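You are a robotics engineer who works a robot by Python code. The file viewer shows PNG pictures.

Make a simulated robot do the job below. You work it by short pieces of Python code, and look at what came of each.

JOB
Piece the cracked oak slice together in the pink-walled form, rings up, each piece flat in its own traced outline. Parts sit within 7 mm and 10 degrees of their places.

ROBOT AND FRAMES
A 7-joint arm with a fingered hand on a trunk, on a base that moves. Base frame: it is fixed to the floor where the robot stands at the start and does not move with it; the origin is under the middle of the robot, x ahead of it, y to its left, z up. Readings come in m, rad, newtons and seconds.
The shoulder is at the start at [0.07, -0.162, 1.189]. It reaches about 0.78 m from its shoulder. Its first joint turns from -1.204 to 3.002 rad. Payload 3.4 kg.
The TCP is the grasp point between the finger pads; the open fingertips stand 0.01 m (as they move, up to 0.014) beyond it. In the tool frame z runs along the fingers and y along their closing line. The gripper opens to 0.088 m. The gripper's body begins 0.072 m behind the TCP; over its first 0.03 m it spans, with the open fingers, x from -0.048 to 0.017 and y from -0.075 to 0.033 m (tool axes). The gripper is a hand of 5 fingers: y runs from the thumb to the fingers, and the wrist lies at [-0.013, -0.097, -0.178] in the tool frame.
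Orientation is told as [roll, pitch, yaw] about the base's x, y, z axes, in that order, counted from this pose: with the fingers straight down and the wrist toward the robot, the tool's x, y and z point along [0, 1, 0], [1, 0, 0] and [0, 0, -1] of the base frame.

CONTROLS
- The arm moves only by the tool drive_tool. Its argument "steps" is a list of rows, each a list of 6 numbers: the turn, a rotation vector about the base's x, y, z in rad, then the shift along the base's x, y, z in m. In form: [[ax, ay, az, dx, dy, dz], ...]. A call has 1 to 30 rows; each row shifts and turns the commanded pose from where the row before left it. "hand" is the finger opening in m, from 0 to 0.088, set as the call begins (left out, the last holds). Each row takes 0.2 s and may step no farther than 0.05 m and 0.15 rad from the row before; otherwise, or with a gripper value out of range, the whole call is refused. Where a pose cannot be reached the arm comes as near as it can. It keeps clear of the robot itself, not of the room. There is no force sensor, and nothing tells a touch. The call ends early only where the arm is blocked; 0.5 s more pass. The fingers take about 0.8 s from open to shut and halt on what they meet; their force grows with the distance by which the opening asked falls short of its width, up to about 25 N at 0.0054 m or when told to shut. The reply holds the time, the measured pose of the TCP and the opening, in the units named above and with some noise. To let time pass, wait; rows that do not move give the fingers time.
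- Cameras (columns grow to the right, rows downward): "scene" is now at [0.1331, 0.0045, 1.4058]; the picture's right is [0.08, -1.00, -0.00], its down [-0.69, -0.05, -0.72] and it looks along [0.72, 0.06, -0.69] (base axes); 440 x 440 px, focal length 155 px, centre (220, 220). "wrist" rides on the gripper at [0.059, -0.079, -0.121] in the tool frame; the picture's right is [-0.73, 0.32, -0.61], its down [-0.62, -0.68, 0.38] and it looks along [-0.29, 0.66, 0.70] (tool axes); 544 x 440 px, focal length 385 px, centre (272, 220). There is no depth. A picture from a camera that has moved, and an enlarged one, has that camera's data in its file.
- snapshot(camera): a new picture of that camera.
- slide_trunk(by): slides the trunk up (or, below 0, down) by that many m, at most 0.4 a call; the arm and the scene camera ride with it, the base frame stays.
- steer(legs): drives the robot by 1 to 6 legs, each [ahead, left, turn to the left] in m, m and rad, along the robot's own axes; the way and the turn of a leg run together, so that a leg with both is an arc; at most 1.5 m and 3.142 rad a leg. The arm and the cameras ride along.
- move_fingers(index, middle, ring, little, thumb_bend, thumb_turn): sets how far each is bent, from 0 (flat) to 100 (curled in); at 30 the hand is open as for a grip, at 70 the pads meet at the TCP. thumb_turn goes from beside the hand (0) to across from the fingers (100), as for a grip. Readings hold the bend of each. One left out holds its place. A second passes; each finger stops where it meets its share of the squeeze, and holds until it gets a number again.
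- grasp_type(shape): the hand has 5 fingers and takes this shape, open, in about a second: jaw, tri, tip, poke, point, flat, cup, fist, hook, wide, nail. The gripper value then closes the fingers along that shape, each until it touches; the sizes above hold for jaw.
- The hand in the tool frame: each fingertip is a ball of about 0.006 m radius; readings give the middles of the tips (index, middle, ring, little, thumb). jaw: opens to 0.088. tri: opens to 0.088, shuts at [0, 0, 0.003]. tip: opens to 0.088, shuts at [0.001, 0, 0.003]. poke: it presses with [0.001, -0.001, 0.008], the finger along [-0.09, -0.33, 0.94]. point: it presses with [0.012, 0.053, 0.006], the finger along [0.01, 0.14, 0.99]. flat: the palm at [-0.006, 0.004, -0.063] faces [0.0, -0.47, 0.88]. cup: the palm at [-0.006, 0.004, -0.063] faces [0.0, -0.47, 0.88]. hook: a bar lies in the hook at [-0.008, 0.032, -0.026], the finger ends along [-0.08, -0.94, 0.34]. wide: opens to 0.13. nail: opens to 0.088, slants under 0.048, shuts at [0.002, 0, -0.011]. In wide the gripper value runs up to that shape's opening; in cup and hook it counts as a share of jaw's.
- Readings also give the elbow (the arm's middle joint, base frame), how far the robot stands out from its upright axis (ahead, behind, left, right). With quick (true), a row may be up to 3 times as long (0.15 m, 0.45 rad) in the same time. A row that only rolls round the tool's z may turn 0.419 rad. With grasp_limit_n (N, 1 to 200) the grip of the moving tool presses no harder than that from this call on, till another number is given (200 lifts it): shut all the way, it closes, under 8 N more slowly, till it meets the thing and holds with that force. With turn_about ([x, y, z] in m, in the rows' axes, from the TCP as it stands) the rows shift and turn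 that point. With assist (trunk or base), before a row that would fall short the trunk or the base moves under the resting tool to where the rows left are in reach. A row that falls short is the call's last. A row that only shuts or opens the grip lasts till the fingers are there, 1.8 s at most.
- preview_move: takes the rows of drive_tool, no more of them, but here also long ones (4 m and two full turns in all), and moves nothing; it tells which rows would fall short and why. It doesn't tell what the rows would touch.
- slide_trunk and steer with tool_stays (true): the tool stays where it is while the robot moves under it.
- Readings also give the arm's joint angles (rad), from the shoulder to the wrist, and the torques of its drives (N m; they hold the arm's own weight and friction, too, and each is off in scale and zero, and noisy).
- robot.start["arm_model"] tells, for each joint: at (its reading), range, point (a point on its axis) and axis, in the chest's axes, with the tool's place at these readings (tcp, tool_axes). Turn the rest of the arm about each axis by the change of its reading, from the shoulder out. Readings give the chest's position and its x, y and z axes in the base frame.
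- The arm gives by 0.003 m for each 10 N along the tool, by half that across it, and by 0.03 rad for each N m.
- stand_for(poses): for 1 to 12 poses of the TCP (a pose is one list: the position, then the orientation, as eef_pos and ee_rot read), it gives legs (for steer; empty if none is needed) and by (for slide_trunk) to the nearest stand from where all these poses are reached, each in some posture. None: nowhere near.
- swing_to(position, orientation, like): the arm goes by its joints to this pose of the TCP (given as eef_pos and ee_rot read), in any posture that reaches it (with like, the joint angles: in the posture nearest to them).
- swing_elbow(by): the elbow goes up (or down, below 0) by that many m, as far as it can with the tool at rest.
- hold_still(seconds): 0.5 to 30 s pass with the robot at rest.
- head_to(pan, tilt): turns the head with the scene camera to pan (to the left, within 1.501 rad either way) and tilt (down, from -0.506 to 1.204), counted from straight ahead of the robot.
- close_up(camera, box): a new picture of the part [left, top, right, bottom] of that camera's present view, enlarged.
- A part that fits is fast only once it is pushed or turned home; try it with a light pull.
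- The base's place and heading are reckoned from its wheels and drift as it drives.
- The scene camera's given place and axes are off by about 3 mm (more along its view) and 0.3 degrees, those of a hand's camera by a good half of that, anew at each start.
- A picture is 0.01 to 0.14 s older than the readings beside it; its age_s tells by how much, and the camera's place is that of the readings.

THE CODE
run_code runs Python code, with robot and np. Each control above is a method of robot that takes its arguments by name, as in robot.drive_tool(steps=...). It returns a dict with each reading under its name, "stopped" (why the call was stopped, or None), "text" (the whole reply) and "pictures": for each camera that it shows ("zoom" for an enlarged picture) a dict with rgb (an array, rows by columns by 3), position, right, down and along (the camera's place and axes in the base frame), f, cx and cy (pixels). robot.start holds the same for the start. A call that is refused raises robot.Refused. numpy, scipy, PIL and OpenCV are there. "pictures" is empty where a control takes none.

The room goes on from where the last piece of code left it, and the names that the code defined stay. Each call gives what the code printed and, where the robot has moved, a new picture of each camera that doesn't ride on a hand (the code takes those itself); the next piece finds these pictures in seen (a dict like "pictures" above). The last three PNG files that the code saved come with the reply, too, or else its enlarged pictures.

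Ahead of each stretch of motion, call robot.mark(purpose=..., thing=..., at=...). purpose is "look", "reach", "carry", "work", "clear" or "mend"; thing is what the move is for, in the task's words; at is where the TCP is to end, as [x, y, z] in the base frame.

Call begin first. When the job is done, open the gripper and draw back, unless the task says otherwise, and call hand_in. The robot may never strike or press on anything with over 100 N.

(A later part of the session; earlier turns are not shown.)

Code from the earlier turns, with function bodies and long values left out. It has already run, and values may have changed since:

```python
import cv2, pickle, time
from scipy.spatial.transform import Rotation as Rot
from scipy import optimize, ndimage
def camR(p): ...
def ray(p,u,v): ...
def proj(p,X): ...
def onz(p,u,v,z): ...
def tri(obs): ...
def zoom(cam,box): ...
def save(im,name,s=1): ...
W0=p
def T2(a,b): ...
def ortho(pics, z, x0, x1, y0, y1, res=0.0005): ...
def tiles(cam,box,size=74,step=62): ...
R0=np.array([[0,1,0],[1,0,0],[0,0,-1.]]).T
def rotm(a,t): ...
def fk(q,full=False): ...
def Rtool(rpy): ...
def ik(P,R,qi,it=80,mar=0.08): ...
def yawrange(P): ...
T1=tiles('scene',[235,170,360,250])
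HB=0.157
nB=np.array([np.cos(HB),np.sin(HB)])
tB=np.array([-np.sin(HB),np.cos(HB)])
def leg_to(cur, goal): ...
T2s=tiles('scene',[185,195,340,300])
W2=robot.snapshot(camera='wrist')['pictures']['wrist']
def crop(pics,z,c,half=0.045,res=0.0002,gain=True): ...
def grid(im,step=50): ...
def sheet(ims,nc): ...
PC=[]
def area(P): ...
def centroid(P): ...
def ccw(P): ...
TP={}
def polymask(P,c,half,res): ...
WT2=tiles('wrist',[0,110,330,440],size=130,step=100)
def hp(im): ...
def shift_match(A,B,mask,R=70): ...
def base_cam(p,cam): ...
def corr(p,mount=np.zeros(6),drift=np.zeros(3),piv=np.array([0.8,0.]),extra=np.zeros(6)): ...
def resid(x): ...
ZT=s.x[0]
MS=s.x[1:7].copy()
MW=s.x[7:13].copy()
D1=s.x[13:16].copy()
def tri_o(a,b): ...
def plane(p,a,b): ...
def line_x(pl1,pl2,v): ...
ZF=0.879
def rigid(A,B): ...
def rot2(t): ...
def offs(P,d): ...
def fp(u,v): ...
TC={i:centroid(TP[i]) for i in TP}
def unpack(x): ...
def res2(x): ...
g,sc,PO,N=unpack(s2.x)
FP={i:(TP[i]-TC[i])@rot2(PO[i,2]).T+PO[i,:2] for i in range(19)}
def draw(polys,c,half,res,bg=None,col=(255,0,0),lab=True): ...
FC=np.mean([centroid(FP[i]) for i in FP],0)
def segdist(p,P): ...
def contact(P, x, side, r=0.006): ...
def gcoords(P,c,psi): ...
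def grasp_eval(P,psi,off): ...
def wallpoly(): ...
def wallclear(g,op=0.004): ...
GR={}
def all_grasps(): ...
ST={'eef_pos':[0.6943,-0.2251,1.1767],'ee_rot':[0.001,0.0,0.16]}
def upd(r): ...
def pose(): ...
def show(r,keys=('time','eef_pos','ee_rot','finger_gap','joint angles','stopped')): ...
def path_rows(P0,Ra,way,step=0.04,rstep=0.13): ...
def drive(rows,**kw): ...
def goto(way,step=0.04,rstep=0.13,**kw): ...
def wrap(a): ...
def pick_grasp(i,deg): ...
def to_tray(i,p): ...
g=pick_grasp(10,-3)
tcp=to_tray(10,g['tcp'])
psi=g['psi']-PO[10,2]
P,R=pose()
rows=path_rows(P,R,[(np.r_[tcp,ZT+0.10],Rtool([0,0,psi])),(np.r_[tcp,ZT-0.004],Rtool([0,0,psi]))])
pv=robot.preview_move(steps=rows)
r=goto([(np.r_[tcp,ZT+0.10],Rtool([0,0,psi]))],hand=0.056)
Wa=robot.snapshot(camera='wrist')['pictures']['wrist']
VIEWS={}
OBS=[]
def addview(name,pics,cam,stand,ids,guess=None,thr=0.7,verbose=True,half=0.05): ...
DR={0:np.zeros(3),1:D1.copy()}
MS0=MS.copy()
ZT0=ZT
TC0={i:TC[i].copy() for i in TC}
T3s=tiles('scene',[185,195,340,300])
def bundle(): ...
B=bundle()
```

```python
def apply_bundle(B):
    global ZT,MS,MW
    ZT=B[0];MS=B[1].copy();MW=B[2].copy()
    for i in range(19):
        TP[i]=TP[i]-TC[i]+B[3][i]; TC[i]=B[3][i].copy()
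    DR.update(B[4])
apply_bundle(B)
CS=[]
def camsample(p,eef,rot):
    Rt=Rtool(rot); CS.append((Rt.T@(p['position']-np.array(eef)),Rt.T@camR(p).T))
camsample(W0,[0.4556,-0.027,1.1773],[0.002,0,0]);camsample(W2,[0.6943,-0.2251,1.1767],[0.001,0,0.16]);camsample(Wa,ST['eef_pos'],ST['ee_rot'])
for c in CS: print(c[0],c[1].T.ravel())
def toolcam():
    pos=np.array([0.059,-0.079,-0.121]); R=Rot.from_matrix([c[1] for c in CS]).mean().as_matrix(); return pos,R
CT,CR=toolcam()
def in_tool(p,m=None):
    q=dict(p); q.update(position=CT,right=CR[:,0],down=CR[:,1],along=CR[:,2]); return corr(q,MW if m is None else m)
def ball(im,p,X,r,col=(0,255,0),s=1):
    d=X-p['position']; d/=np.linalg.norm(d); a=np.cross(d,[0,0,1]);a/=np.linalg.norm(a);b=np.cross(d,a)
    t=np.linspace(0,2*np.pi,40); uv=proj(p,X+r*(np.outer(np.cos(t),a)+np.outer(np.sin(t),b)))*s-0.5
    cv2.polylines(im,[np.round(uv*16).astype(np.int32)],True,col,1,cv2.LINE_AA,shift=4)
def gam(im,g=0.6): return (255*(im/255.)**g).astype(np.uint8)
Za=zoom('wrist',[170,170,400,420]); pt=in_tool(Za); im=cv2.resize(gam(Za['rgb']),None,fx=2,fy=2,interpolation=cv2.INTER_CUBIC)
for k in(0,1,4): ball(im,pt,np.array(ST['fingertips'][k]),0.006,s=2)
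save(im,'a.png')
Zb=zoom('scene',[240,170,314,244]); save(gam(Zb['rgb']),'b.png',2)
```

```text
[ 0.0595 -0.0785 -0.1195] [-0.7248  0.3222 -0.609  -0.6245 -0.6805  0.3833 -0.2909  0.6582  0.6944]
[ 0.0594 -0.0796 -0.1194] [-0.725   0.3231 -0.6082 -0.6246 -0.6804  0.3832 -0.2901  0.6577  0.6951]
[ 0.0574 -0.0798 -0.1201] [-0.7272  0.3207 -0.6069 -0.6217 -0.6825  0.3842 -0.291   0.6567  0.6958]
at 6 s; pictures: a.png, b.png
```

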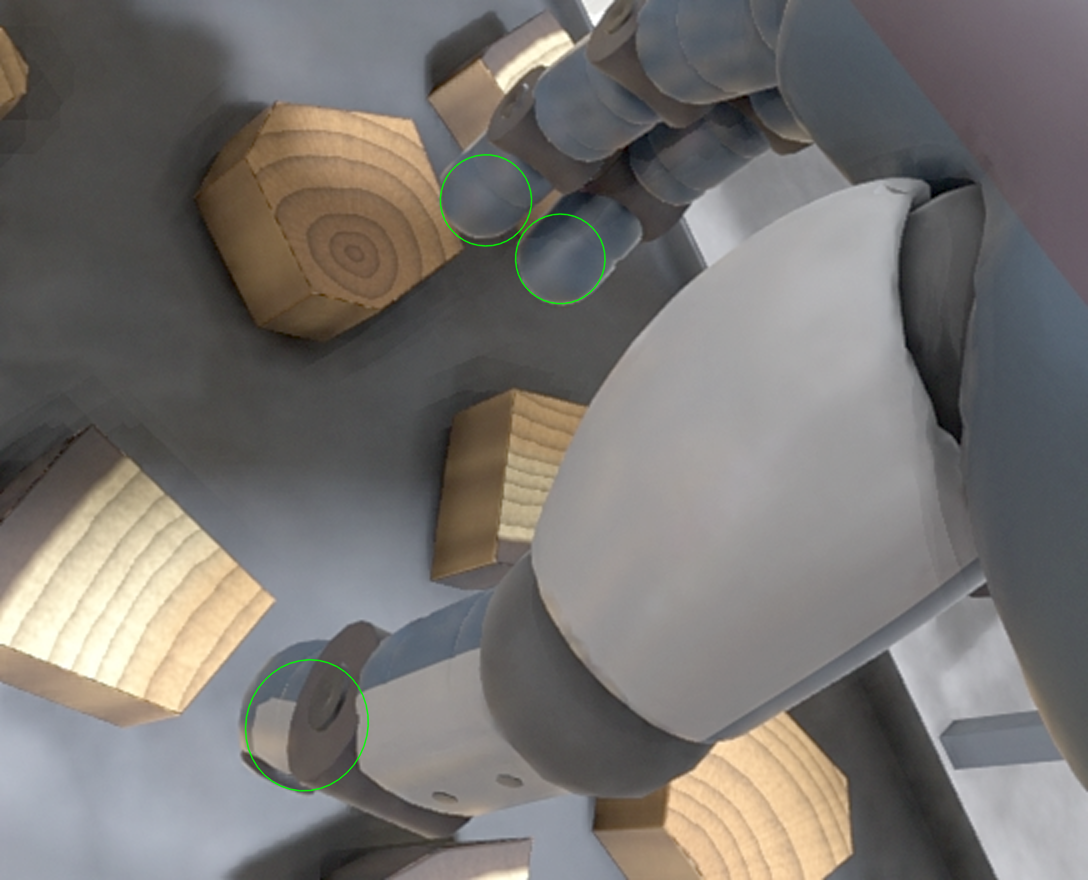

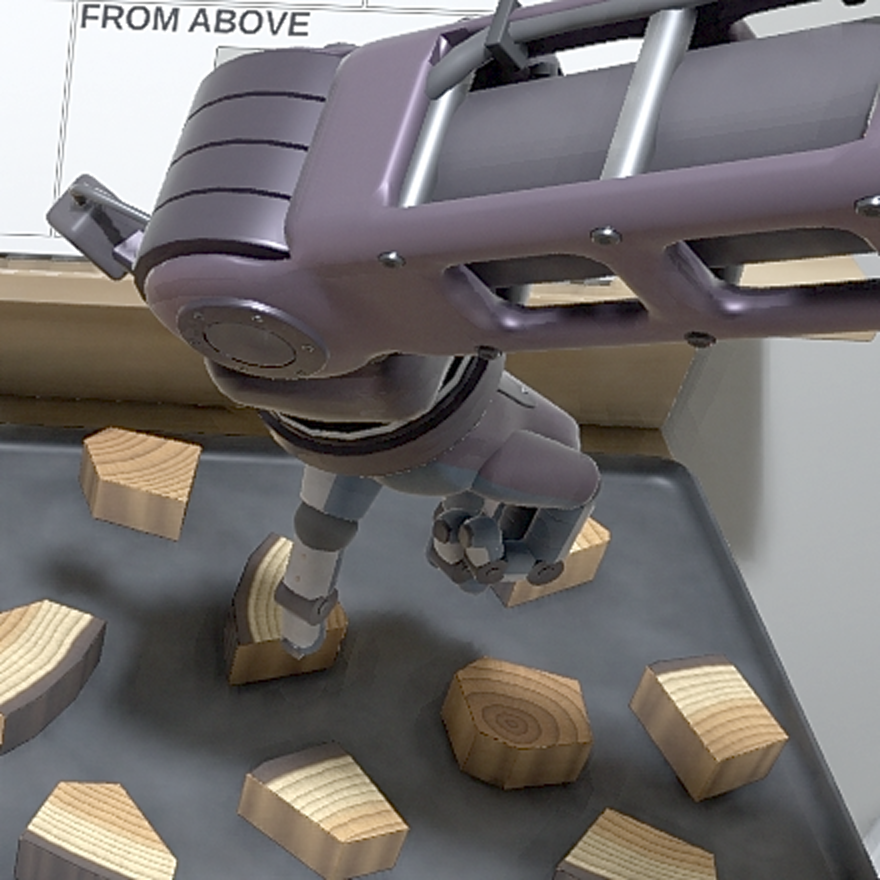

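```python
TH=0.022; TRES=0.0002; THALF=0.048; TN=int(round(2*THALF/TRES))
_g=THALF-np.arange(TN)*TRES
GX,GY=np.meshgrid(_g,_g,indexing='ij')
LP={i:TP[i]-TC[i] for i in range(19)}   # polygons in own frame (axes as on the tray)
def Rz(t): return rotm([0,0,1],t)
def sample(pics,P,interp=cv2.INTER_CUBIC):
    if isinstance(pics,dict): pics=[pics]
    out=np.zeros(P.shape[:2]+(3,),np.float32); wt=np.zeros(P.shape[:2],np.float32)
    for p in pics:
        uv=proj(p,P).astype(np.float32)-0.5; h,w=p['rgb'].shape[:2]
        m=np.clip(np.minimum(np.minimum(uv[...,0],w-1-uv[...,0]),np.minimum(uv[...,1],h-1-uv[...,1])),0,20)*(p['f']/400)**4
        if m.max()<=0: continue
        if 'ok' in p: m=m*(cv2.remap(p['ok'],uv[...,0],uv[...,1],cv2.INTER_NEAREST)>0)
        out+=cv2.remap(p['rgb'],uv[...,0],uv[...,1],interp)*m[...,None]; wt+=m
    return out/np.maximum(wt,1e-9)[...,None],wt>0
def warp(pics,R,t): return sample(pics,np.stack([GX,GY,0*GX],-1)@R.T+t)
def wood(im):
    b=cv2.GaussianBlur(im,(0,0),1.5)+2
    return (b[...,1]>1.12*b[...,2])&(b[...,0]>1.01*b[...,1])&(b[...,0]>22)
def lmask(P,er=0):
    m=polymask(P,[0,0],THALF,TRES)
    return cv2.erode(m,cv2.getStructuringElement(cv2.MORPH_ELLIPSE,(2*er+1,2*er+1)))>0 if er else m>0
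def band(im,m,s):
    g=np.log(im[...,0]+im[...,1]+10); m=m.astype(np.float32)
    def nb(a,s): return cv2.GaussianBlur(a*m,(0,0),s)/np.maximum(cv2.GaussianBlur(m,(0,0),s),1e-3)
    d=nb(g,s)-nb(g,s*3.0)
    return d/np.sqrt(nb(d*d,25)+1e-5)
TEX={i:warp(corr(PC[i],MS0),np.eye(3),np.r_[TC0[i],ZT0])[0] for i in range(19)}
TOK={i:np.ones((TN,TN),bool) for i in range(19)}
def flowJ(X,R,t,C):
    # how a point that is fixed on the piece seems to move in the piece's plane, for a small move (shift, turn) of the piece in its own axes
    c=R.T@(C-t); d=X-c; J=np.zeros((len(X),3,6)); J[:,:,:3]=np.eye(3)
    J[:,0,4]=X[:,2];J[:,0,5]=-X[:,1];J[:,1,3]=-X[:,2];J[:,1,5]=X[:,0];J[:,2,3]=X[:,1];J[:,2,4]=-X[:,0]
    return J[:,:2]-(d[:,:2]/d[:,2:3])[:,:,None]*J[:,2:3]
def edge_pts(P,sp=0.0015,end=0.0015):
    X=[];Nn=[];K=[]
    for k,(a,b) in enumerate(zip(P,np.roll(P,-1,0))):
        L=np.linalg.norm(b-a);u=(b-a)/L
        for s in np.arange(end+((L-2*end)%sp)/2,L-end+1e-9,sp): X.append(a+u*s);Nn.append([u[1],-u[0]]);K.append(k)
    return np.array(X),np.array(Nn),np.array(K)
def profiles(pics,X,Nn,z,R,t,w,st=0.0001):
    s=np.arange(-w,w+st/2,st); U=np.c_[-Nn[:,1],Nn[:,0]]; acc=0; ok=True
    for a in(-0.0006,-0.0003,0,0.0003,0.0006):
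        Q=X[:,None]+s[None,:,None]*Nn[:,None]+a*U[:,None]; Q=np.concatenate([Q,np.zeros(Q.shape[:2]+(1,))+np.reshape(z,(-1,1,1))],-1)
        im,o=sample(pics,Q@R.T+t); acc=acc+im/5; ok=ok&o.all(1)
    return s,acc,ok
def peak(s,G,w0):
    sc=G*np.exp(-0.5*(s/w0)**2); sc[:,1:-1]*=(G[:,1:-1]>=G[:,:-2])&(G[:,1:-1]>=G[:,2:]); sc[:,0]=sc[:,-1]=0
    k=np.clip(sc.argmax(1),1,len(s)-2); r=np.arange(len(k)); a,b,c=G[r,k-1],G[r,k],G[r,k+1]
    d=np.clip(0.5*(a-c)/np.minimum(a-2*b+c,-1e-9),-1,1)
    return s[k]+d*(s[1]-s[0]),b*(sc.max(1)>0),k
def find_edges(pics,X,Nn,z,R,t,w,sm=2.):
    s,pr,ok=profiles(pics,X,Nn,z,R,t,w+0.0008)
    G=np.linalg.norm(ndimage.gaussian_filter1d(np.log(pr+15),sm,axis=1,order=1),axis=2)
    d,g,k=peak(s,G,w*0.7)
    r=np.arange(len(k)); ins=pr[r,np.clip(k-7,0,len(s)-1)]+2
    return d,g*ok,(ins[:,1]>1.12*ins[:,2])&(ins[:,0]>1.01*ins[:,1])
def ncc_search(i,pics,R,t,rng=0.008,angs=(0,)):
    m=lmask(LP[i],3)&wood(TEX[i])&TOK[i]; best=None
    def feat(im,mk):
        b=band(im,mk,3)*mk; l=np.log(im+10); h=cv2.GaussianBlur(l[...,1]-l[...,0],(0,0),3)
        return b.astype(np.float32)
    A=feat(TEX[i],m); n=int(rng/TRES)
    for a in angs:
        Ra=R@Rz(a); im,ok=warp(pics,Ra,t); mk=wood(im)&ok; mk=cv2.erode(mk.astype(np.uint8),np.ones((5,5),np.uint8))>0
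        Bm=feat(im,mk); s=cv2.matchTemplate(cv2.copyMakeBorder(Bm,n,n,n,n,cv2.BORDER_CONSTANT),A,cv2.TM_CCORR)/m.sum()
        j,k=np.unravel_index(s.argmax(),s.shape)
        if best is None or s.max()>best[0]: best=(s.max(),Ra,t+Ra@np.array([-(j-n)*TRES,-(k-n)*TRES,0]))
    return best
def fit_piece(i,views,R,t,sig,scales=(4,3,2,2,1.5,1.5),Rp=None,tp=None,wtex=1.,wedge=1.,search=None):
    # views: list of lists of pictures (one list per camera). sig: prior sd of shift(3) and turn(3) in the piece's axes
    Rp=R.copy() if Rp is None else Rp; tp=t.copy() if tp is None else tp
    if search: 
        sc0,R,t=ncc_search(i,views[0],R,t,*search)
    m0=lmask(LP[i],4)&wood(TEX[i])&TOK[i]; X,Nn,K=edge_pts(LP[i]); info={}
    tw=cv2.remap(wood(TEX[i]).astype(np.uint8),((THALF-(X-0.001*Nn)[:,1:2])/TRES).astype(np.float32),((THALF-(X-0.001*Nn)[:,0:1])/TRES).astype(np.float32),cv2.INTER_NEAREST)[:,0]>0
    for s in scales:
        H=np.diag(1/np.array(sig,float)**2); b=H@np.r_[R.T@(tp-t),Rot.from_matrix(R.T@Rp).as_rotvec()]; info={'ncc':[],'vis':[],'edge':[]}
        for pics in views:
            C=pics[0]['position']; im,ok=warp(pics,R,t); pxmm=np.linalg.norm(C-t)/max(p['f'] for p in pics)
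            m=m0&(cv2.erode((wood(im)&ok).astype(np.uint8),np.ones((7,7),np.uint8))>0)
            if m.sum()>1500 and wtex>0:
                ss=max(s,0.6*pxmm/TRES); A=band(TEX[i],m,ss); Bm=band(im,m,ss); gy,gx=np.gradient((A+Bm)/2); mm=cv2.erode(m.astype(np.uint8),np.ones((3,3),np.uint8))>0; mm[1::2]=False; mm[:,1::2]=False
                e=(Bm-A); we=1/(1+cv2.GaussianBlur(e*e*m,(0,0),6)/0.3)**2
                G=-np.c_[gy[mm],gx[mm]]/TRES; J=-np.einsum('nk,nkp->np',G,flowJ(np.c_[GX[mm],GY[mm],0*GX[mm]],R,t,C)); w=we[mm]*wtex/(3*ss*ss)
                H=H+(J*w[:,None]).T@J; b=b+(J*w[:,None]).T@e[mm]
                info['ncc'].append(round(float(np.corrcoef(A[mm],Bm[mm])[0,1]),2)); info['vis'].append(round(m.sum()/m0.sum(),2))
            if wedge>0:
                d,g,iw=find_edges(pics,X,Nn,0,R,t,max(0.0003*s,0.8*pxmm),max(2.,0.6*pxmm/0.0001))
                J=np.einsum('nk,nkp->np',Nn,flowJ(np.c_[X,0*X[:,0]],R,t,C))
                se=0.00015+0.4*pxmm
                w=wedge*np.clip((g-0.008)/0.03,0,1)*np.where(tw,iw,0.3)/(1+(d/(0.00012*s))**2)**2/se**2
                H=H+(J*w[:,None]).T@J; b=b+(J*w[:,None]).T@d
                gd=w>0.1/se**2; info['edge'].append((int(gd.sum()),round(float(np.mean(d[gd])*1e3),2) if gd.any() else 0))
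        dp=np.linalg.solve(H,b); t=t+R@dp[:3]; R=R@Rot.from_rotvec(dp[3:]).as_matrix()
    info['sd']=np.round(np.sqrt(np.diag(np.linalg.inv(H)))*[1e3,1e3,1e3,57,57,57],2); info['H']=H
    return R,t,info
def line3(im,p,A,col,s=1,closed=True):
    uv=proj(p,A)*s-0.5
    if np.all(np.abs(uv)<2e4): cv2.polylines(im,[np.round(uv*16).astype(np.int32)],closed,col,1,cv2.LINE_AA,shift=4)
def P3(P,z=0): return np.c_[P,np.full(len(P),z)]
def over(p,items,s=2,g=0.7):
    im=cv2.resize(gam(p['rgb'],g),None,fx=s,fy=s,interpolation=cv2.INTER_CUBIC)
    for A,col in items: line3(im,p,A,col,s)
    return im
def pinfo(i,R,t,info): print(i,np.round(t*1e3,2),np.round(Rot.from_matrix(R).as_euler('xyz',degrees=True),2),{k:v for k,v in info.items() if k!='H'})
Zc=zoom('wrist',[80,260,240,400]); Zc_=corr(Zc,MW); Wa_=corr(Wa,MW)
FLAT=[.01,.01,.0001,1e-4,1e-4,.2]
t0=time.time(); it=[]
for i in(3,4,6,10):
    R,t,info=fit_piece(i,[[Wa_,Zc_]],np.eye(3),np.r_[TC[i],ZT],FLAT,search=(0.006,)); pinfo(i,R,t-np.r_[TC[i],ZT],info)
    it+=[(P3(LP[i])@R.T+t,(0,255,0)),(P3(LP[i],-TH)@R.T+t,(255,0,0))]
print(time.time()-t0)
save(over(Zc_,it),'a.png'); save(over(Wa_,it),'b.png')
```

```text
3 [-0.32 -0.59  0.02] [-0.   -0.   -0.24] {'ncc': [0.89], 'vis': [np.float64(0.99)], 'edge': [(45, 0.07)], 'sd': array([0.1 , 0.09, 0.1 , 0.01, 0.01, 0.14])}
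4 [-0.03 -0.36  0.02] [-0.   -0.   -0.16] {'ncc': [0.96], 'vis': [np.float64(0.96)], 'edge': [(54, 0.0)], 'sd': array([0.07, 0.04, 0.09, 0.01, 0.01, 0.07])}
6 [-0.24 -0.15 -0.01] [ 0.   -0.   -0.13] {'ncc': [0.88], 'vis': [np.float64(1.0)], 'edge': [(37, -0.03)], 'sd': array([0.05, 0.09, 0.1 , 0.01, 0.01, 0.15])}
10 [ 0.05 -0.19 -0.01] [ 0.    0.   -0.43] {'ncc': [0.92], 'vis': [np.float64(0.95)], 'edge': [(70, -0.03)], 'sd': array([0.03, 0.06, 0.1 , 0.01, 0.01, 0.13])}
2.9367737770080566
at 6 s; pictures: a.png, b.png
```

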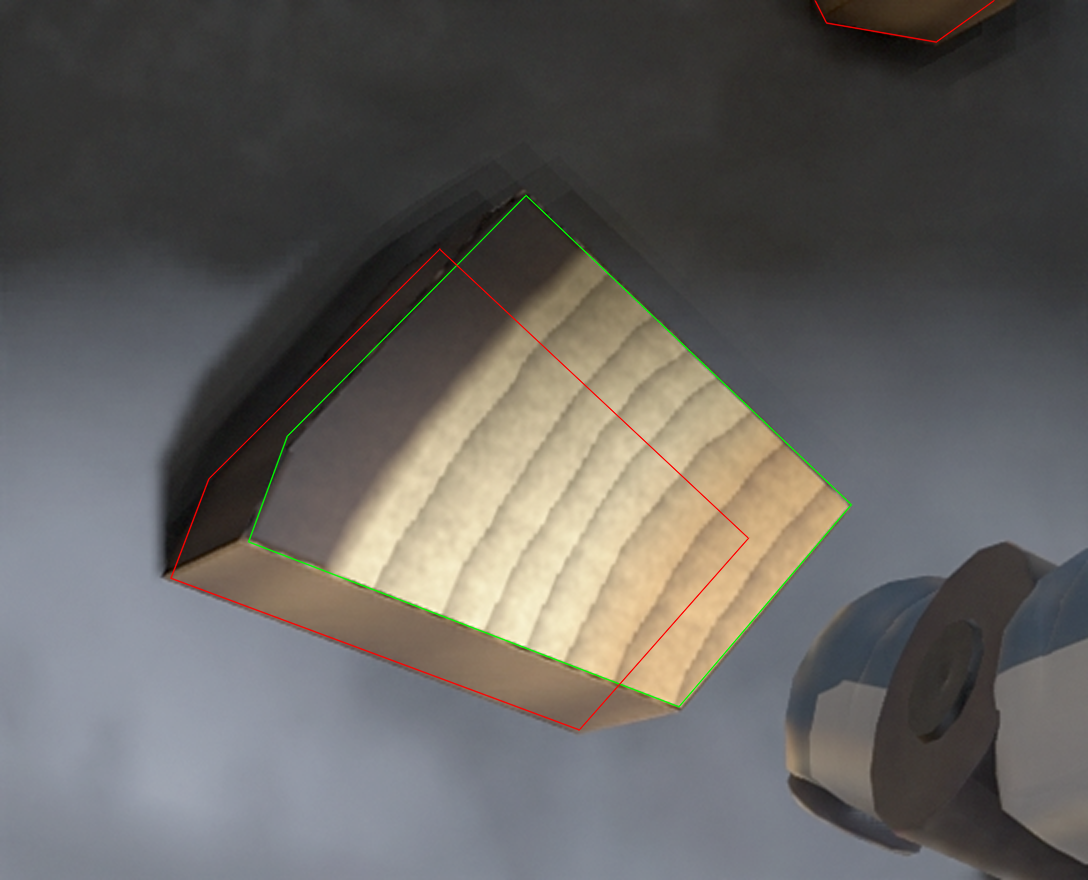

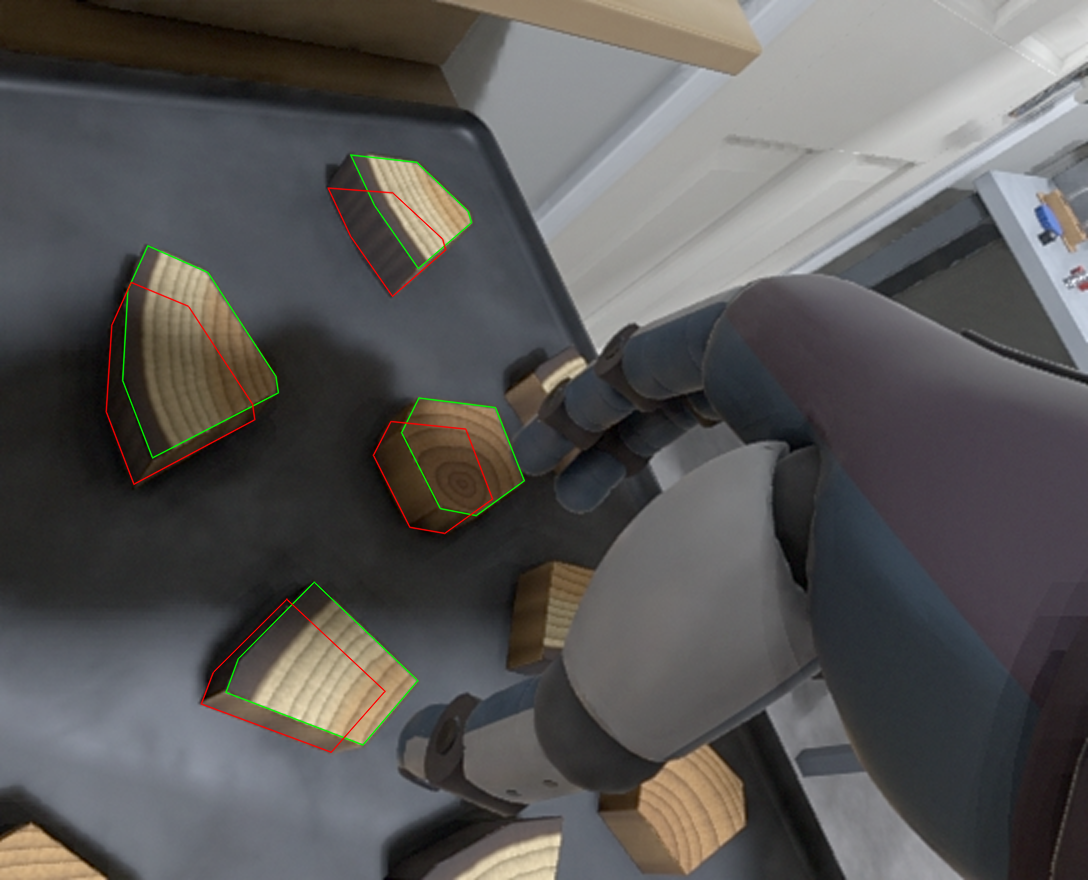

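```python
def refine_poly(i,pics,R,t,w=0.0008,verbose=True):
    P=LP[i]; X,Nn,K=edge_pts(P,0.0007,0.001); d,g,iw=find_edges(pics,X,Nn,0,R,t,w); L=[]
    tw=cv2.remap(wood(TEX[i]).astype(np.uint8),((THALF-(X-0.001*Nn)[:,1:2])/TRES).astype(np.float32),((THALF-(X-0.001*Nn)[:,0:1])/TRES).astype(np.float32),cv2.INTER_NEAREST)[:,0]>0
    rep=[]
    for k,(a,b) in enumerate(zip(P,np.roll(P,-1,0))):
        l=np.linalg.norm(b-a);u=(b-a)/l;n=np.array([u[1],-u[0]]); m=(K==k)&(g>0.012)&(iw|~tw); s=(X[m]-a)@u/l; c=np.zeros(2)
        if m.sum()>=4:
            A=np.c_[1-s,s]; c[:]=np.median(d[m])
            for _ in range(6):
                ww=1/(1+((d[m]-A@c)/0.00015)**2); Dm=np.array([[1,-1],[-1,1]])*(0.02 if l>0.012 else 2)
                c=np.linalg.solve((A*ww[:,None]).T@A+0.1*np.eye(2)+Dm,(A*ww[:,None]).T@d[m])
        L.append((a+n*c[0],b+n*c[1])); rep.append(np.round(c*1e3,2))
    Q=[]
    for k in range(len(P)):
        (a,b),(c,e)=L[k-1],L[k]; u=(b-a)/np.linalg.norm(b-a); v=(e-c)/np.linalg.norm(e-c)
        n1=np.array([u[1],-u[0]]);n2=np.array([v[1],-v[0]]); A=np.array([n1,n2]); q=P[k]+np.linalg.solve(A.T@A+0.01*np.eye(2),A.T@np.array([n1@(b-P[k]),n2@(c-P[k])])); Q.append(q)
    if verbose: print('edges moved',np.array(rep).tolist())
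    return np.array(Q)
def upgrade(i,pics,R,t):
    im,ok=warp(pics,R,t); m=lmask(LP[i],4)&wood(TEX[i]); v=(wood(im)&ok&m).sum()/m.sum()
    if v>0.96: TEX[i]=im; LP[i]=refine_poly(i,pics,R,t)
    return v
R,t,info=fit_piece(10,[[Zc_]],np.eye(3),np.r_[TC[10],ZT],FLAT,search=(0.004,)); print(upgrade(10,[Zc_],R,t))
def camtool(p):
    # tool pose (odometry frame) from the hand camera's stated place
    Rt=camR(p).T@CR.T; return p['position']-Rt@CT,Rt
Pt,Rt=camtool(Wa); print(Pt,Rot.from_matrix(Rt@R0.T).as_euler('xyz'))
all_grasps(); g=pick_grasp(10,-3)
gl=(g['tcp']-PO[10,:2])@rot2(PO[10,2]); yaw=g['psi']-PO[10,2]+Rot.from_matrix(R).as_euler('xyz')[2]
tgt=R@np.r_[gl,0]+t+[0,0,-0.002]; print(tgt,np.degrees(yaw))
r=drive(path_rows(Pt,Rt,[(tgt+[0,0,0.02],Rtool([0,0,yaw])),(tgt,Rtool([0,0,yaw]))],step=0.03)); show(r)
def wshot(box=(150,180,380,400)):
    a=robot.snapshot(camera='wrist')['pictures']['wrist']; b=zoom('wrist',box); camsample(a,ST['eef_pos'],ST['ee_rot']); return a,b
Wb,Zb=wshot(); print(camtool(Wb)[0])
R,t,info=fit_piece(10,[[corr(Zb,MW)]],R,t,[.01,.01,.003,1e-3,1e-3,.2],search=(0.004,)); pinfo(10,R,t,info)
Pt,Rt=camtool(Wb); print('grip point in tool',Rt.T@(R@np.r_[gl,0]+t-Pt))
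save(over(corr(Zb,MW),[(P3(LP[10])@R.T+t,(0,255,0)),(P3(LP[10],-TH)@R.T+t,(255,0,0))]),'a.png')
```

```text
edges moved [[-0.11, -0.01], [0.18, -0.09], [-0.3, 0.21], [0.48, -0.78], [-0.12, -0.05]]
0.9735944101397465
[ 0.8513 -0.3456  0.9857] [-0.0026  0.0004 -0.815 ]
[ 0.8495 -0.3492  0.8856] -46.99438498011912
{'time': 7.6, 'eef_pos': [0.8489, -0.35, 0.8872], 'ee_rot': [-0.001, 0.001, -0.813], 'finger_gap': 0.0565, 'joint angles': [1.752, 0.328, -2.37, 1.415, 1.257, -1.194, 2.213], 'stopped': None}
[ 0.8474 -0.3498  0.8879]
10 [ 849.94 -347.42  889.5 ] [-0.   -0.01 -0.25] {'ncc': [0.99], 'vis': [np.float64(0.85)], 'edge': [(61, 0.0)], 'sd': array([0.03, 0.15, 0.19, 0.06, 0.06, 0.1 ])}
grip point in tool [ 0.002   0.0003 -0.0016]
at 8 s; pictures: scene, a.png
```

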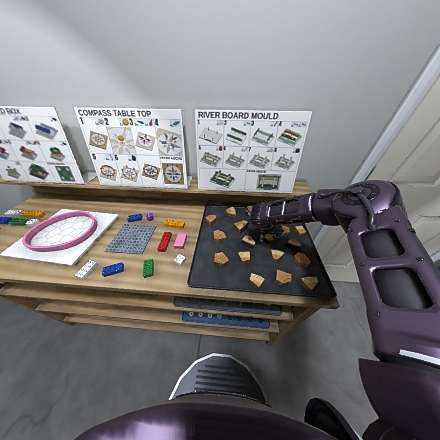

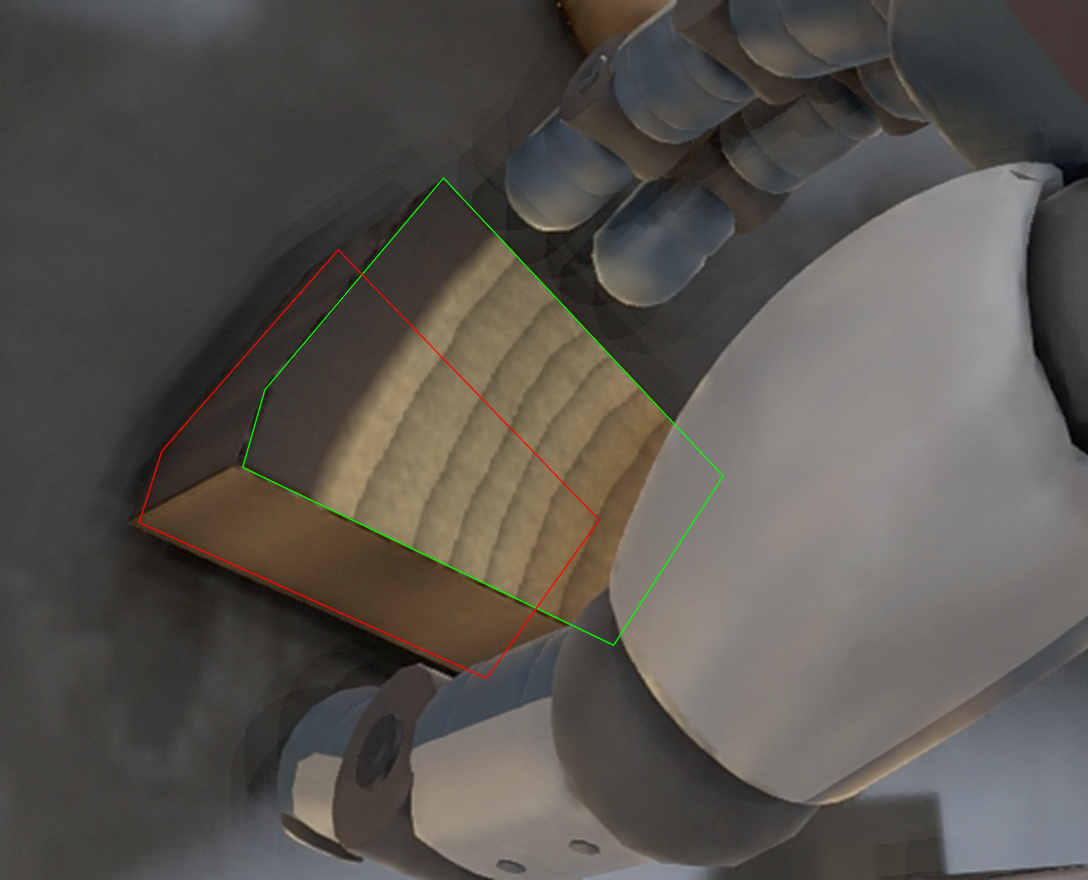

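```python
r=drive([[0]*6],hand=0.0,grasp_limit_n=6); print(r['text'])
FLIP=np.diag([1,-1,-1.])
def held(i,Rh,th,pics,search=(0.005,np.radians([-6,-3,0,3,6])),sig=(.004,.004,.003,.05,.05,.1)):
    v=[in_tool(p) for p in pics]
    R,t,info=fit_piece(i,[v],Rh,th,sig,search=search)
    tilt=np.degrees([np.arctan2(R[0,2],-R[2,2]),np.arctan2(R[1,2],-R[2,2])])
    print('held',i,'t',np.round(t*1e3,2),'tilt',np.round(tilt,2),'turn',round(np.degrees(np.arctan2(R[1,0],R[0,0])),2),{k:v for k,v in info.items() if k!='H'})
    return R,t,over(v[-1],[(P3(LP[i])@R.T+t,(0,255,0)),(P3(LP[i],-TH)@R.T+t,(255,0,0))])
Rh,th=Rt.T@R,Rt.T@(t-Pt); print(th,np.degrees(np.arctan2(Rh[1,0],Rh[0,0])))
Wc,Zc=wshot(); Rh,th,im=held(10,Rh,th,[Zc]); save(im,'a.png')
```

```text
time: 9.6
eef_pos: [0.8487, -0.3499, 0.8875]
ee_rot: [-0.001, 0.001, -0.813]
finger_gap: 0.0256
shape: tri
bend: [57.0, 59.0, 98.0, 99.0, 56.0, 100.0]
fingertips: [[0.006, 0.0192, 0.0038], [-0.007, 0.0181, 0.0037], [-0.0208, -0.0059, -0.0497], [-0.0299, -0.0074, -0.0541], [0.0005, -0.0221, 0.0031]]
joint angles: [1.754, 0.33, -2.37, 1.417, 1.257, -1.194, 2.213]
joint torques: [14.79, -1.16, 4.02, -1.35, -0.37, -0.29, 0.12]
elbow: [0.6433, -0.4525, 1.2207]
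joints allow a turn about the tool's z of: [0.698, -1.222]
trunk travel left (down, up): [-0.675, 0.265]
robot x, y, heading: [0.2452, -0.274, 0.164]
stands out: [0.623, 0.261, 0.261, 0.32]
chest position: [0.2431, -0.2754, 1.1871]
chest axes: [[0.9871, 0.1598, -0.0012], [-0.1598, 0.9871, 0.0013], [0.0014, -0.0011, 1.0]]
head pan, tilt: [0.075, 0.759]
[ 0.0035  0.     -0.0016] 43.68782743829149
held 10 t [ 3.9  -1.73 -1.26] tilt [0.13 0.06] turn 42.58 {'ncc': [0.98], 'vis': [np.float64(0.79)], 'edge': [(53, -0.02)], 'sd': array([0.05, 0.27, 0.35, 0.31, 0.26, 0.13])}
at 10 s; pictures: scene, a.png
```

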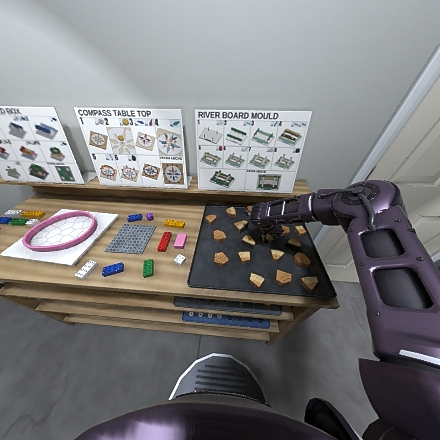

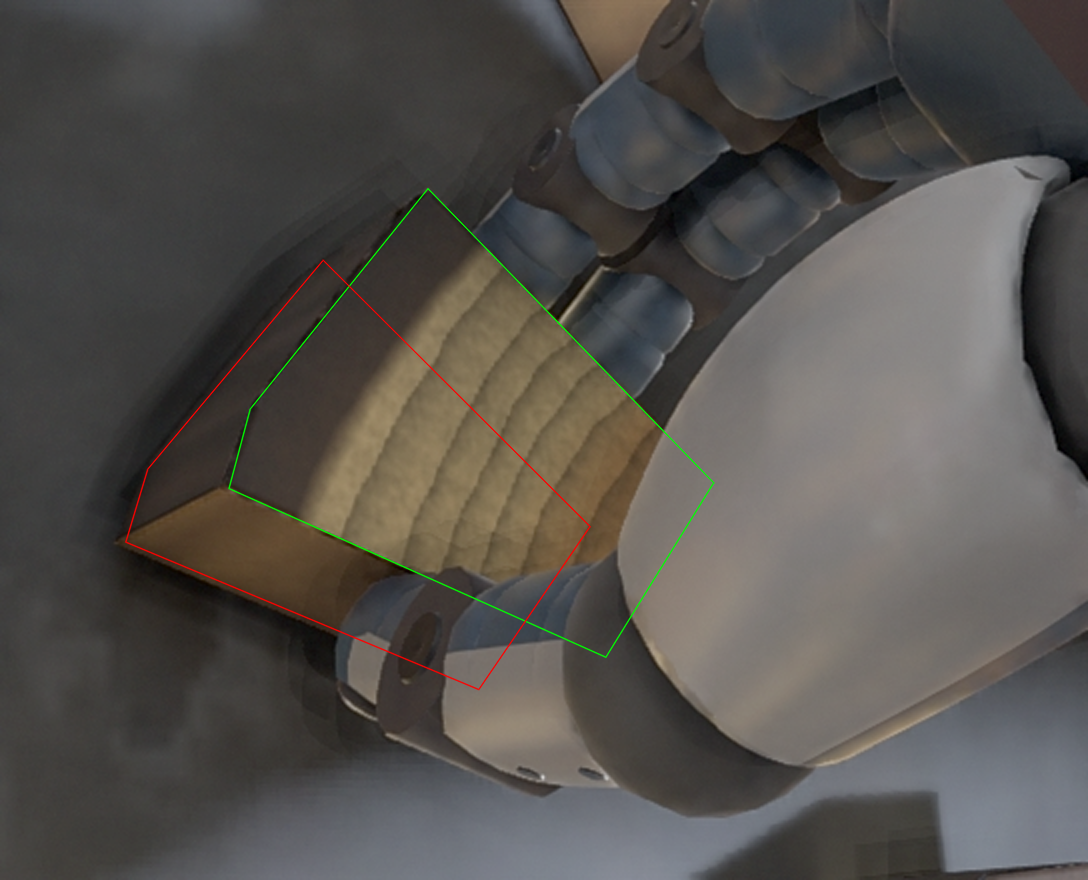

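```python
robot.mark(purpose='carry',thing='oak piece 10',at=[0.670,0.628,0.90])
P,R_=pose()
r=goto([(P+[0,0,0.035],R_),(P+[-0.01,0,0.135],Rtool([0,0,np.radians(-3)]))],step=0.035); show(r)
Wc,Zc=wshot(); Rh,th,im=held(10,Rh,th,[Zc]); save(im,'a.png')
E=[corr(p,MS) for p in tiles('scene',[0,250,345,320],size=100,step=85)]
im=ortho(E,0.866,0.35,0.75,-0.65,0.8,0.001)
for nn,col in((0.525,(255,0,0)),):
    a=nn*nB-0.8*tB;b=nn*nB+0.8*tB
    cv2.line(im,(int((0.8-a[1])*1000),int((0.75-a[0])*1000)),(int((0.8-b[1])*1000),int((0.75-b[0])*1000)),col,1)
save(im,'b.png')
```

```text
{'time': 11.5, 'eef_pos': [0.8384, -0.3487, 1.0226], 'ee_rot': [0.0, -0.004, -0.061], 'finger_gap': 0.0259, 'joint angles': [2.0, 0.696, -2.143, 1.765, 1.164, -1.056, 1.438], 'stopped': None}
held 10 t [ 3.95 -1.99 -1.39] tilt [ 0.54 -0.05] turn 43.57 {'ncc': [0.95], 'vis': [np.float64(0.74)], 'edge': [(49, -0.0)], 'sd': array([0.05, 0.3 , 0.4 , 0.35, 0.29, 0.13])}
at 12 s; pictures: scene, a.png, b.png
```

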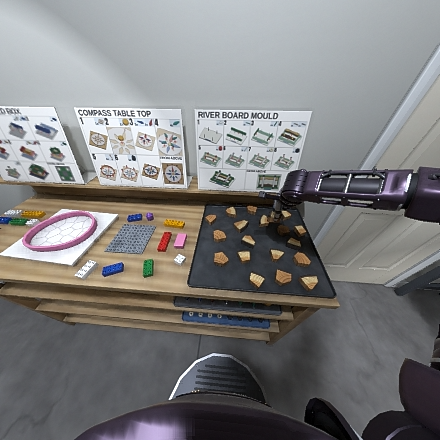

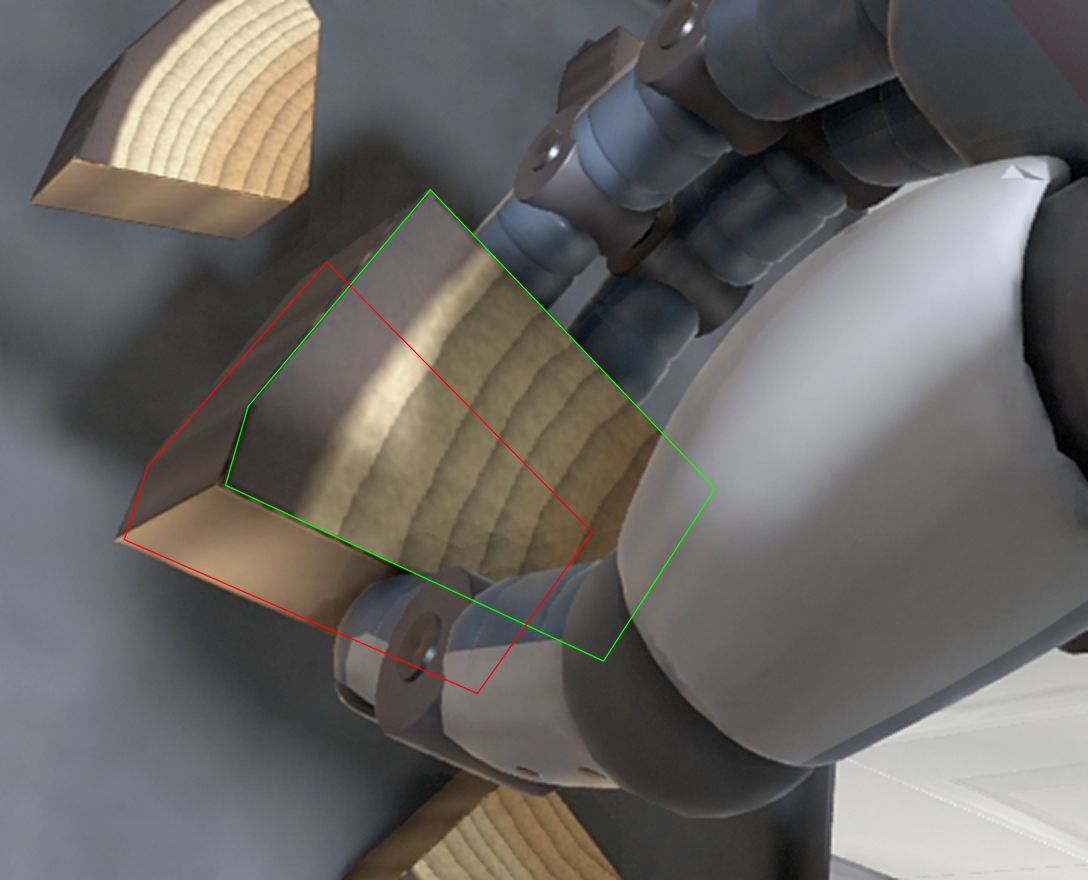

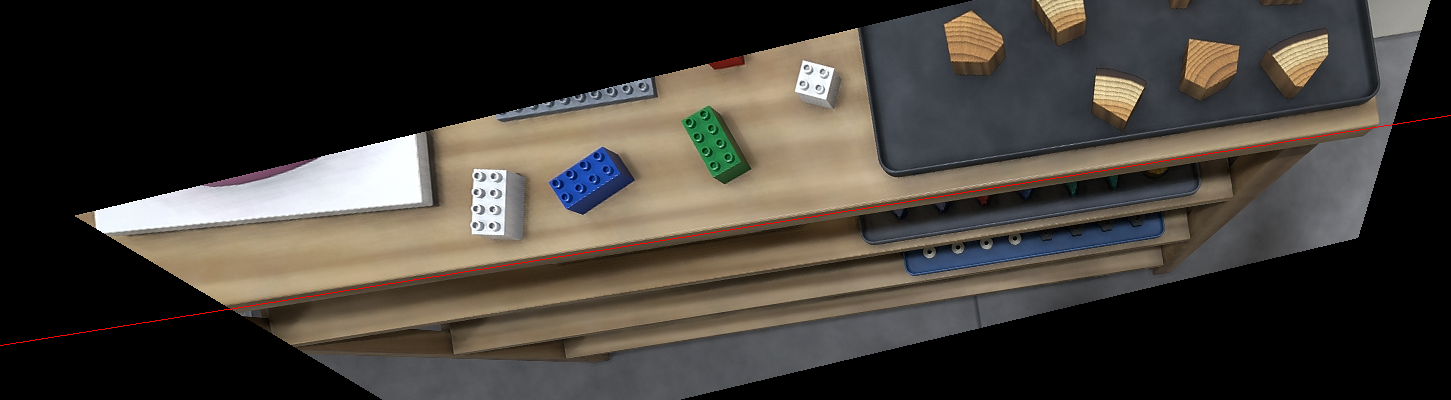

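```python
def odo(): return np.array(ST['robot x, y, heading'],float)
goal=np.r_[0.215*nB+0.56*tB,HB]
lg=leg_to(odo(),goal); print(lg)
r=upd(robot.steer(legs=[lg])); print(r['text'])
Wc,Zc=wshot(); Rh,th,im=held(10,Rh,th,[Zc]); save(Wc['rgb'],'a.png',2)
S4=base_cam(r['pictures']['scene'],'scene') if r['pictures'] else None
def sbox(c,half=0.15,z=0.885,D=None):
    p=robot.snapshot(camera='scene')['pictures']['scene']; q=corr(p,MS,np.zeros(3) if D is None else D)
    uv=proj(q,np.array([[c[0]+a,c[1]+b,z] for a in(-half,half) for b in(-half,half)]))
    return [max(0,uv[:,0].min()),max(0,uv[:,1].min()),min(440,uv[:,0].max()),min(440,uv[:,1].max())]
F4=tiles('scene',sbox(FC,0.16))
save(draw(FP,FC,0.16,0.0003,crop([corr(p,MS) for p in F4],ZF,FC,0.16,0.0003,False)),'b.png')
```

```text
[0.01869858337490751, 0.8689101142411849, -0.007000000000000006]
time: 16.3
eef_pos: [0.7357, 0.4915, 1.0234]
ee_rot: [0.001, -0.003, -0.102]
finger_gap: 0.0259
shape: tri
bend: [58.0, 59.0, 100.0, 100.0, 56.0, 100.0]
fingertips: [[0.006, 0.0192, 0.0038], [-0.0078, 0.0169, 0.0035], [-0.021, -0.0043, -0.0551], [-0.0312, -0.0047, -0.0591], [0.0001, -0.0233, 0.0025]]
joint angles: [2.002, 0.7, -2.145, 1.766, 1.166, -1.054, 1.436]
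joint torques: [12.88, -3.16, 6.07, -1.12, -0.43, -0.01, 0.15]
elbow: [0.4867, 0.2873, 1.2759]
trunk travel left (down, up): [-0.674, 0.266]
robot x, y, heading: [0.1417, 0.5939, 0.122]
stands out: [0.624, 0.261, 0.261, 0.42]
chest position: [0.145, 0.5884, 1.1875]
chest axes: [[0.9928, 0.1196, -0.001], [-0.1195, 0.9928, 0.0022], [0.0013, -0.0021, 1.0]]
head pan, tilt: [0.075, 0.759]
held 10 t [ 3.92 -2.07 -1.41] tilt [-0.38  0.33] turn 42.0 {'ncc': [0.91], 'vis': [np.float64(0.76)], 'edge': [(48, -0.02)], 'sd': array([0.05, 0.31, 0.38, 0.35, 0.28, 0.14])}
at 16 s; pictures: scene, a.png, b.png
```

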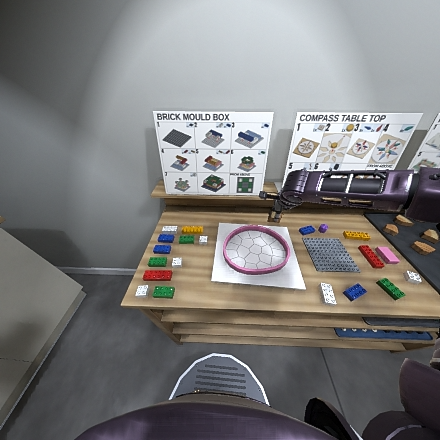

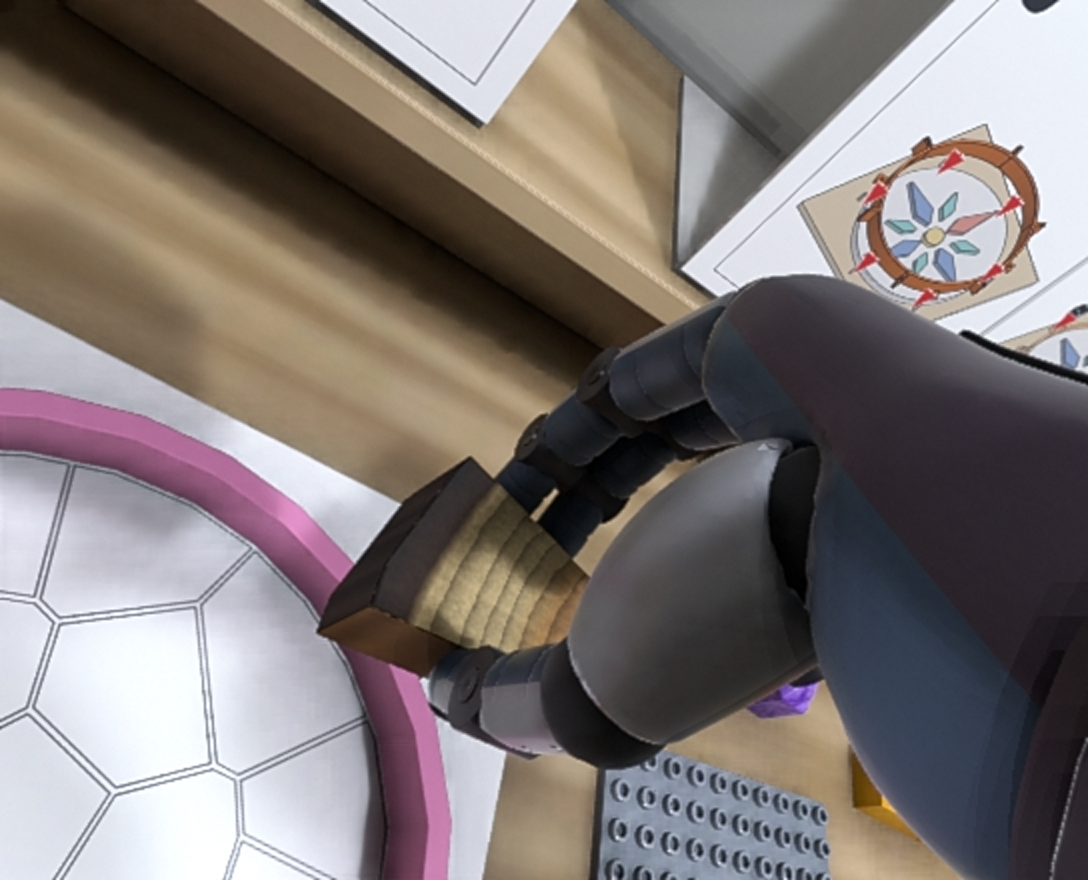

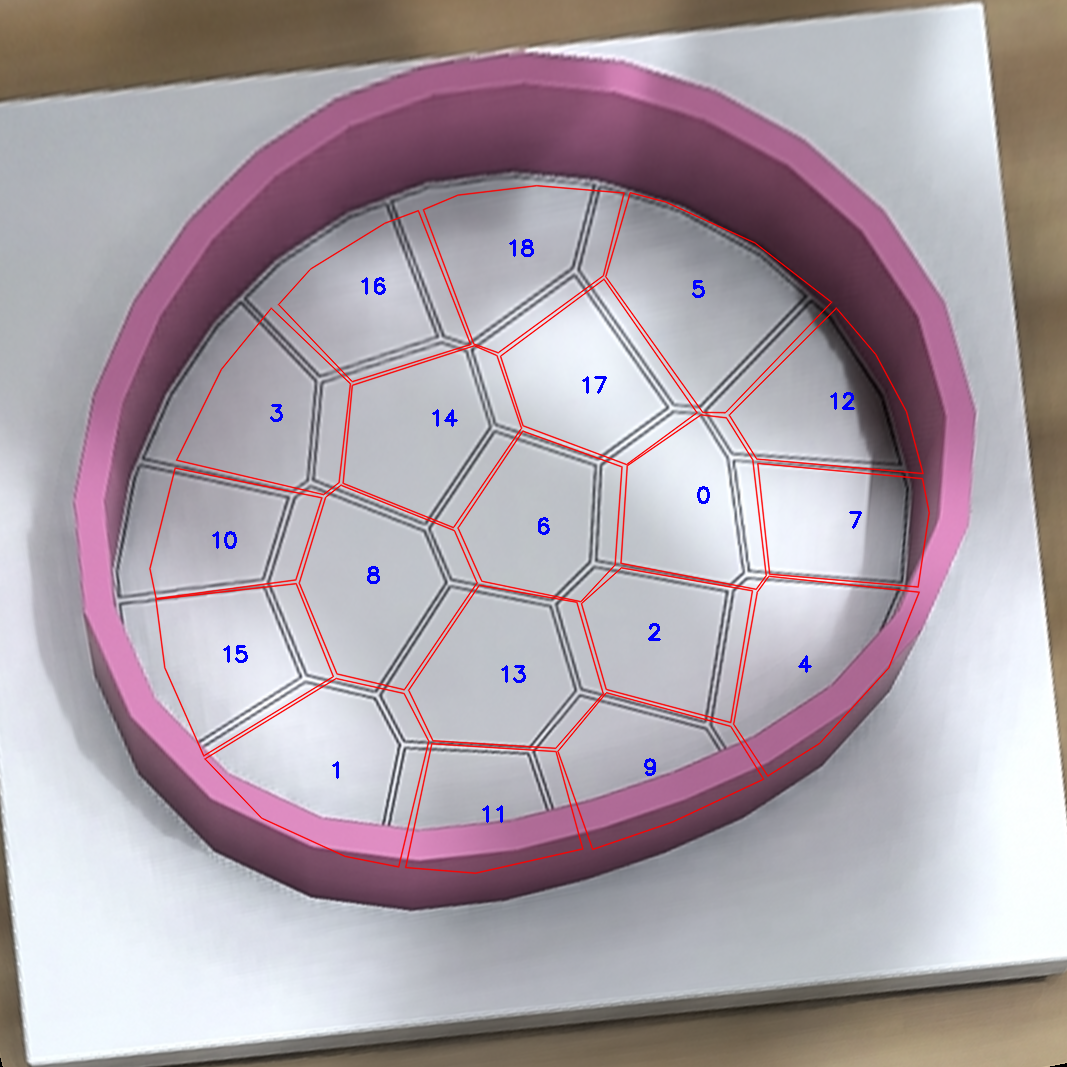

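```python
F4c=[corr(p,MS) for p in F4]
WF4=[p for p in tiles('wrist',[0,180,260,440],size=130,step=110)]
WF4c=[corr(p,MW) for p in WF4]
FC2=FC+[0.001,0.009]
im=crop(F4c,ZF,FC2,0.14,0.0002,False); save(im,'a.png')
im=crop(WF4c,ZF,FC2+[0.05,-0.05],0.09,0.00015,False); save(im,'b.png')
im=crop(F4c,ZF+0.029,FC2,0.15,0.00025,False); save(im,'c.png'); print(FC2)
```

```text
[0.6715 0.5457]
at 16 s; pictures: a.png, b.png, c.png
```

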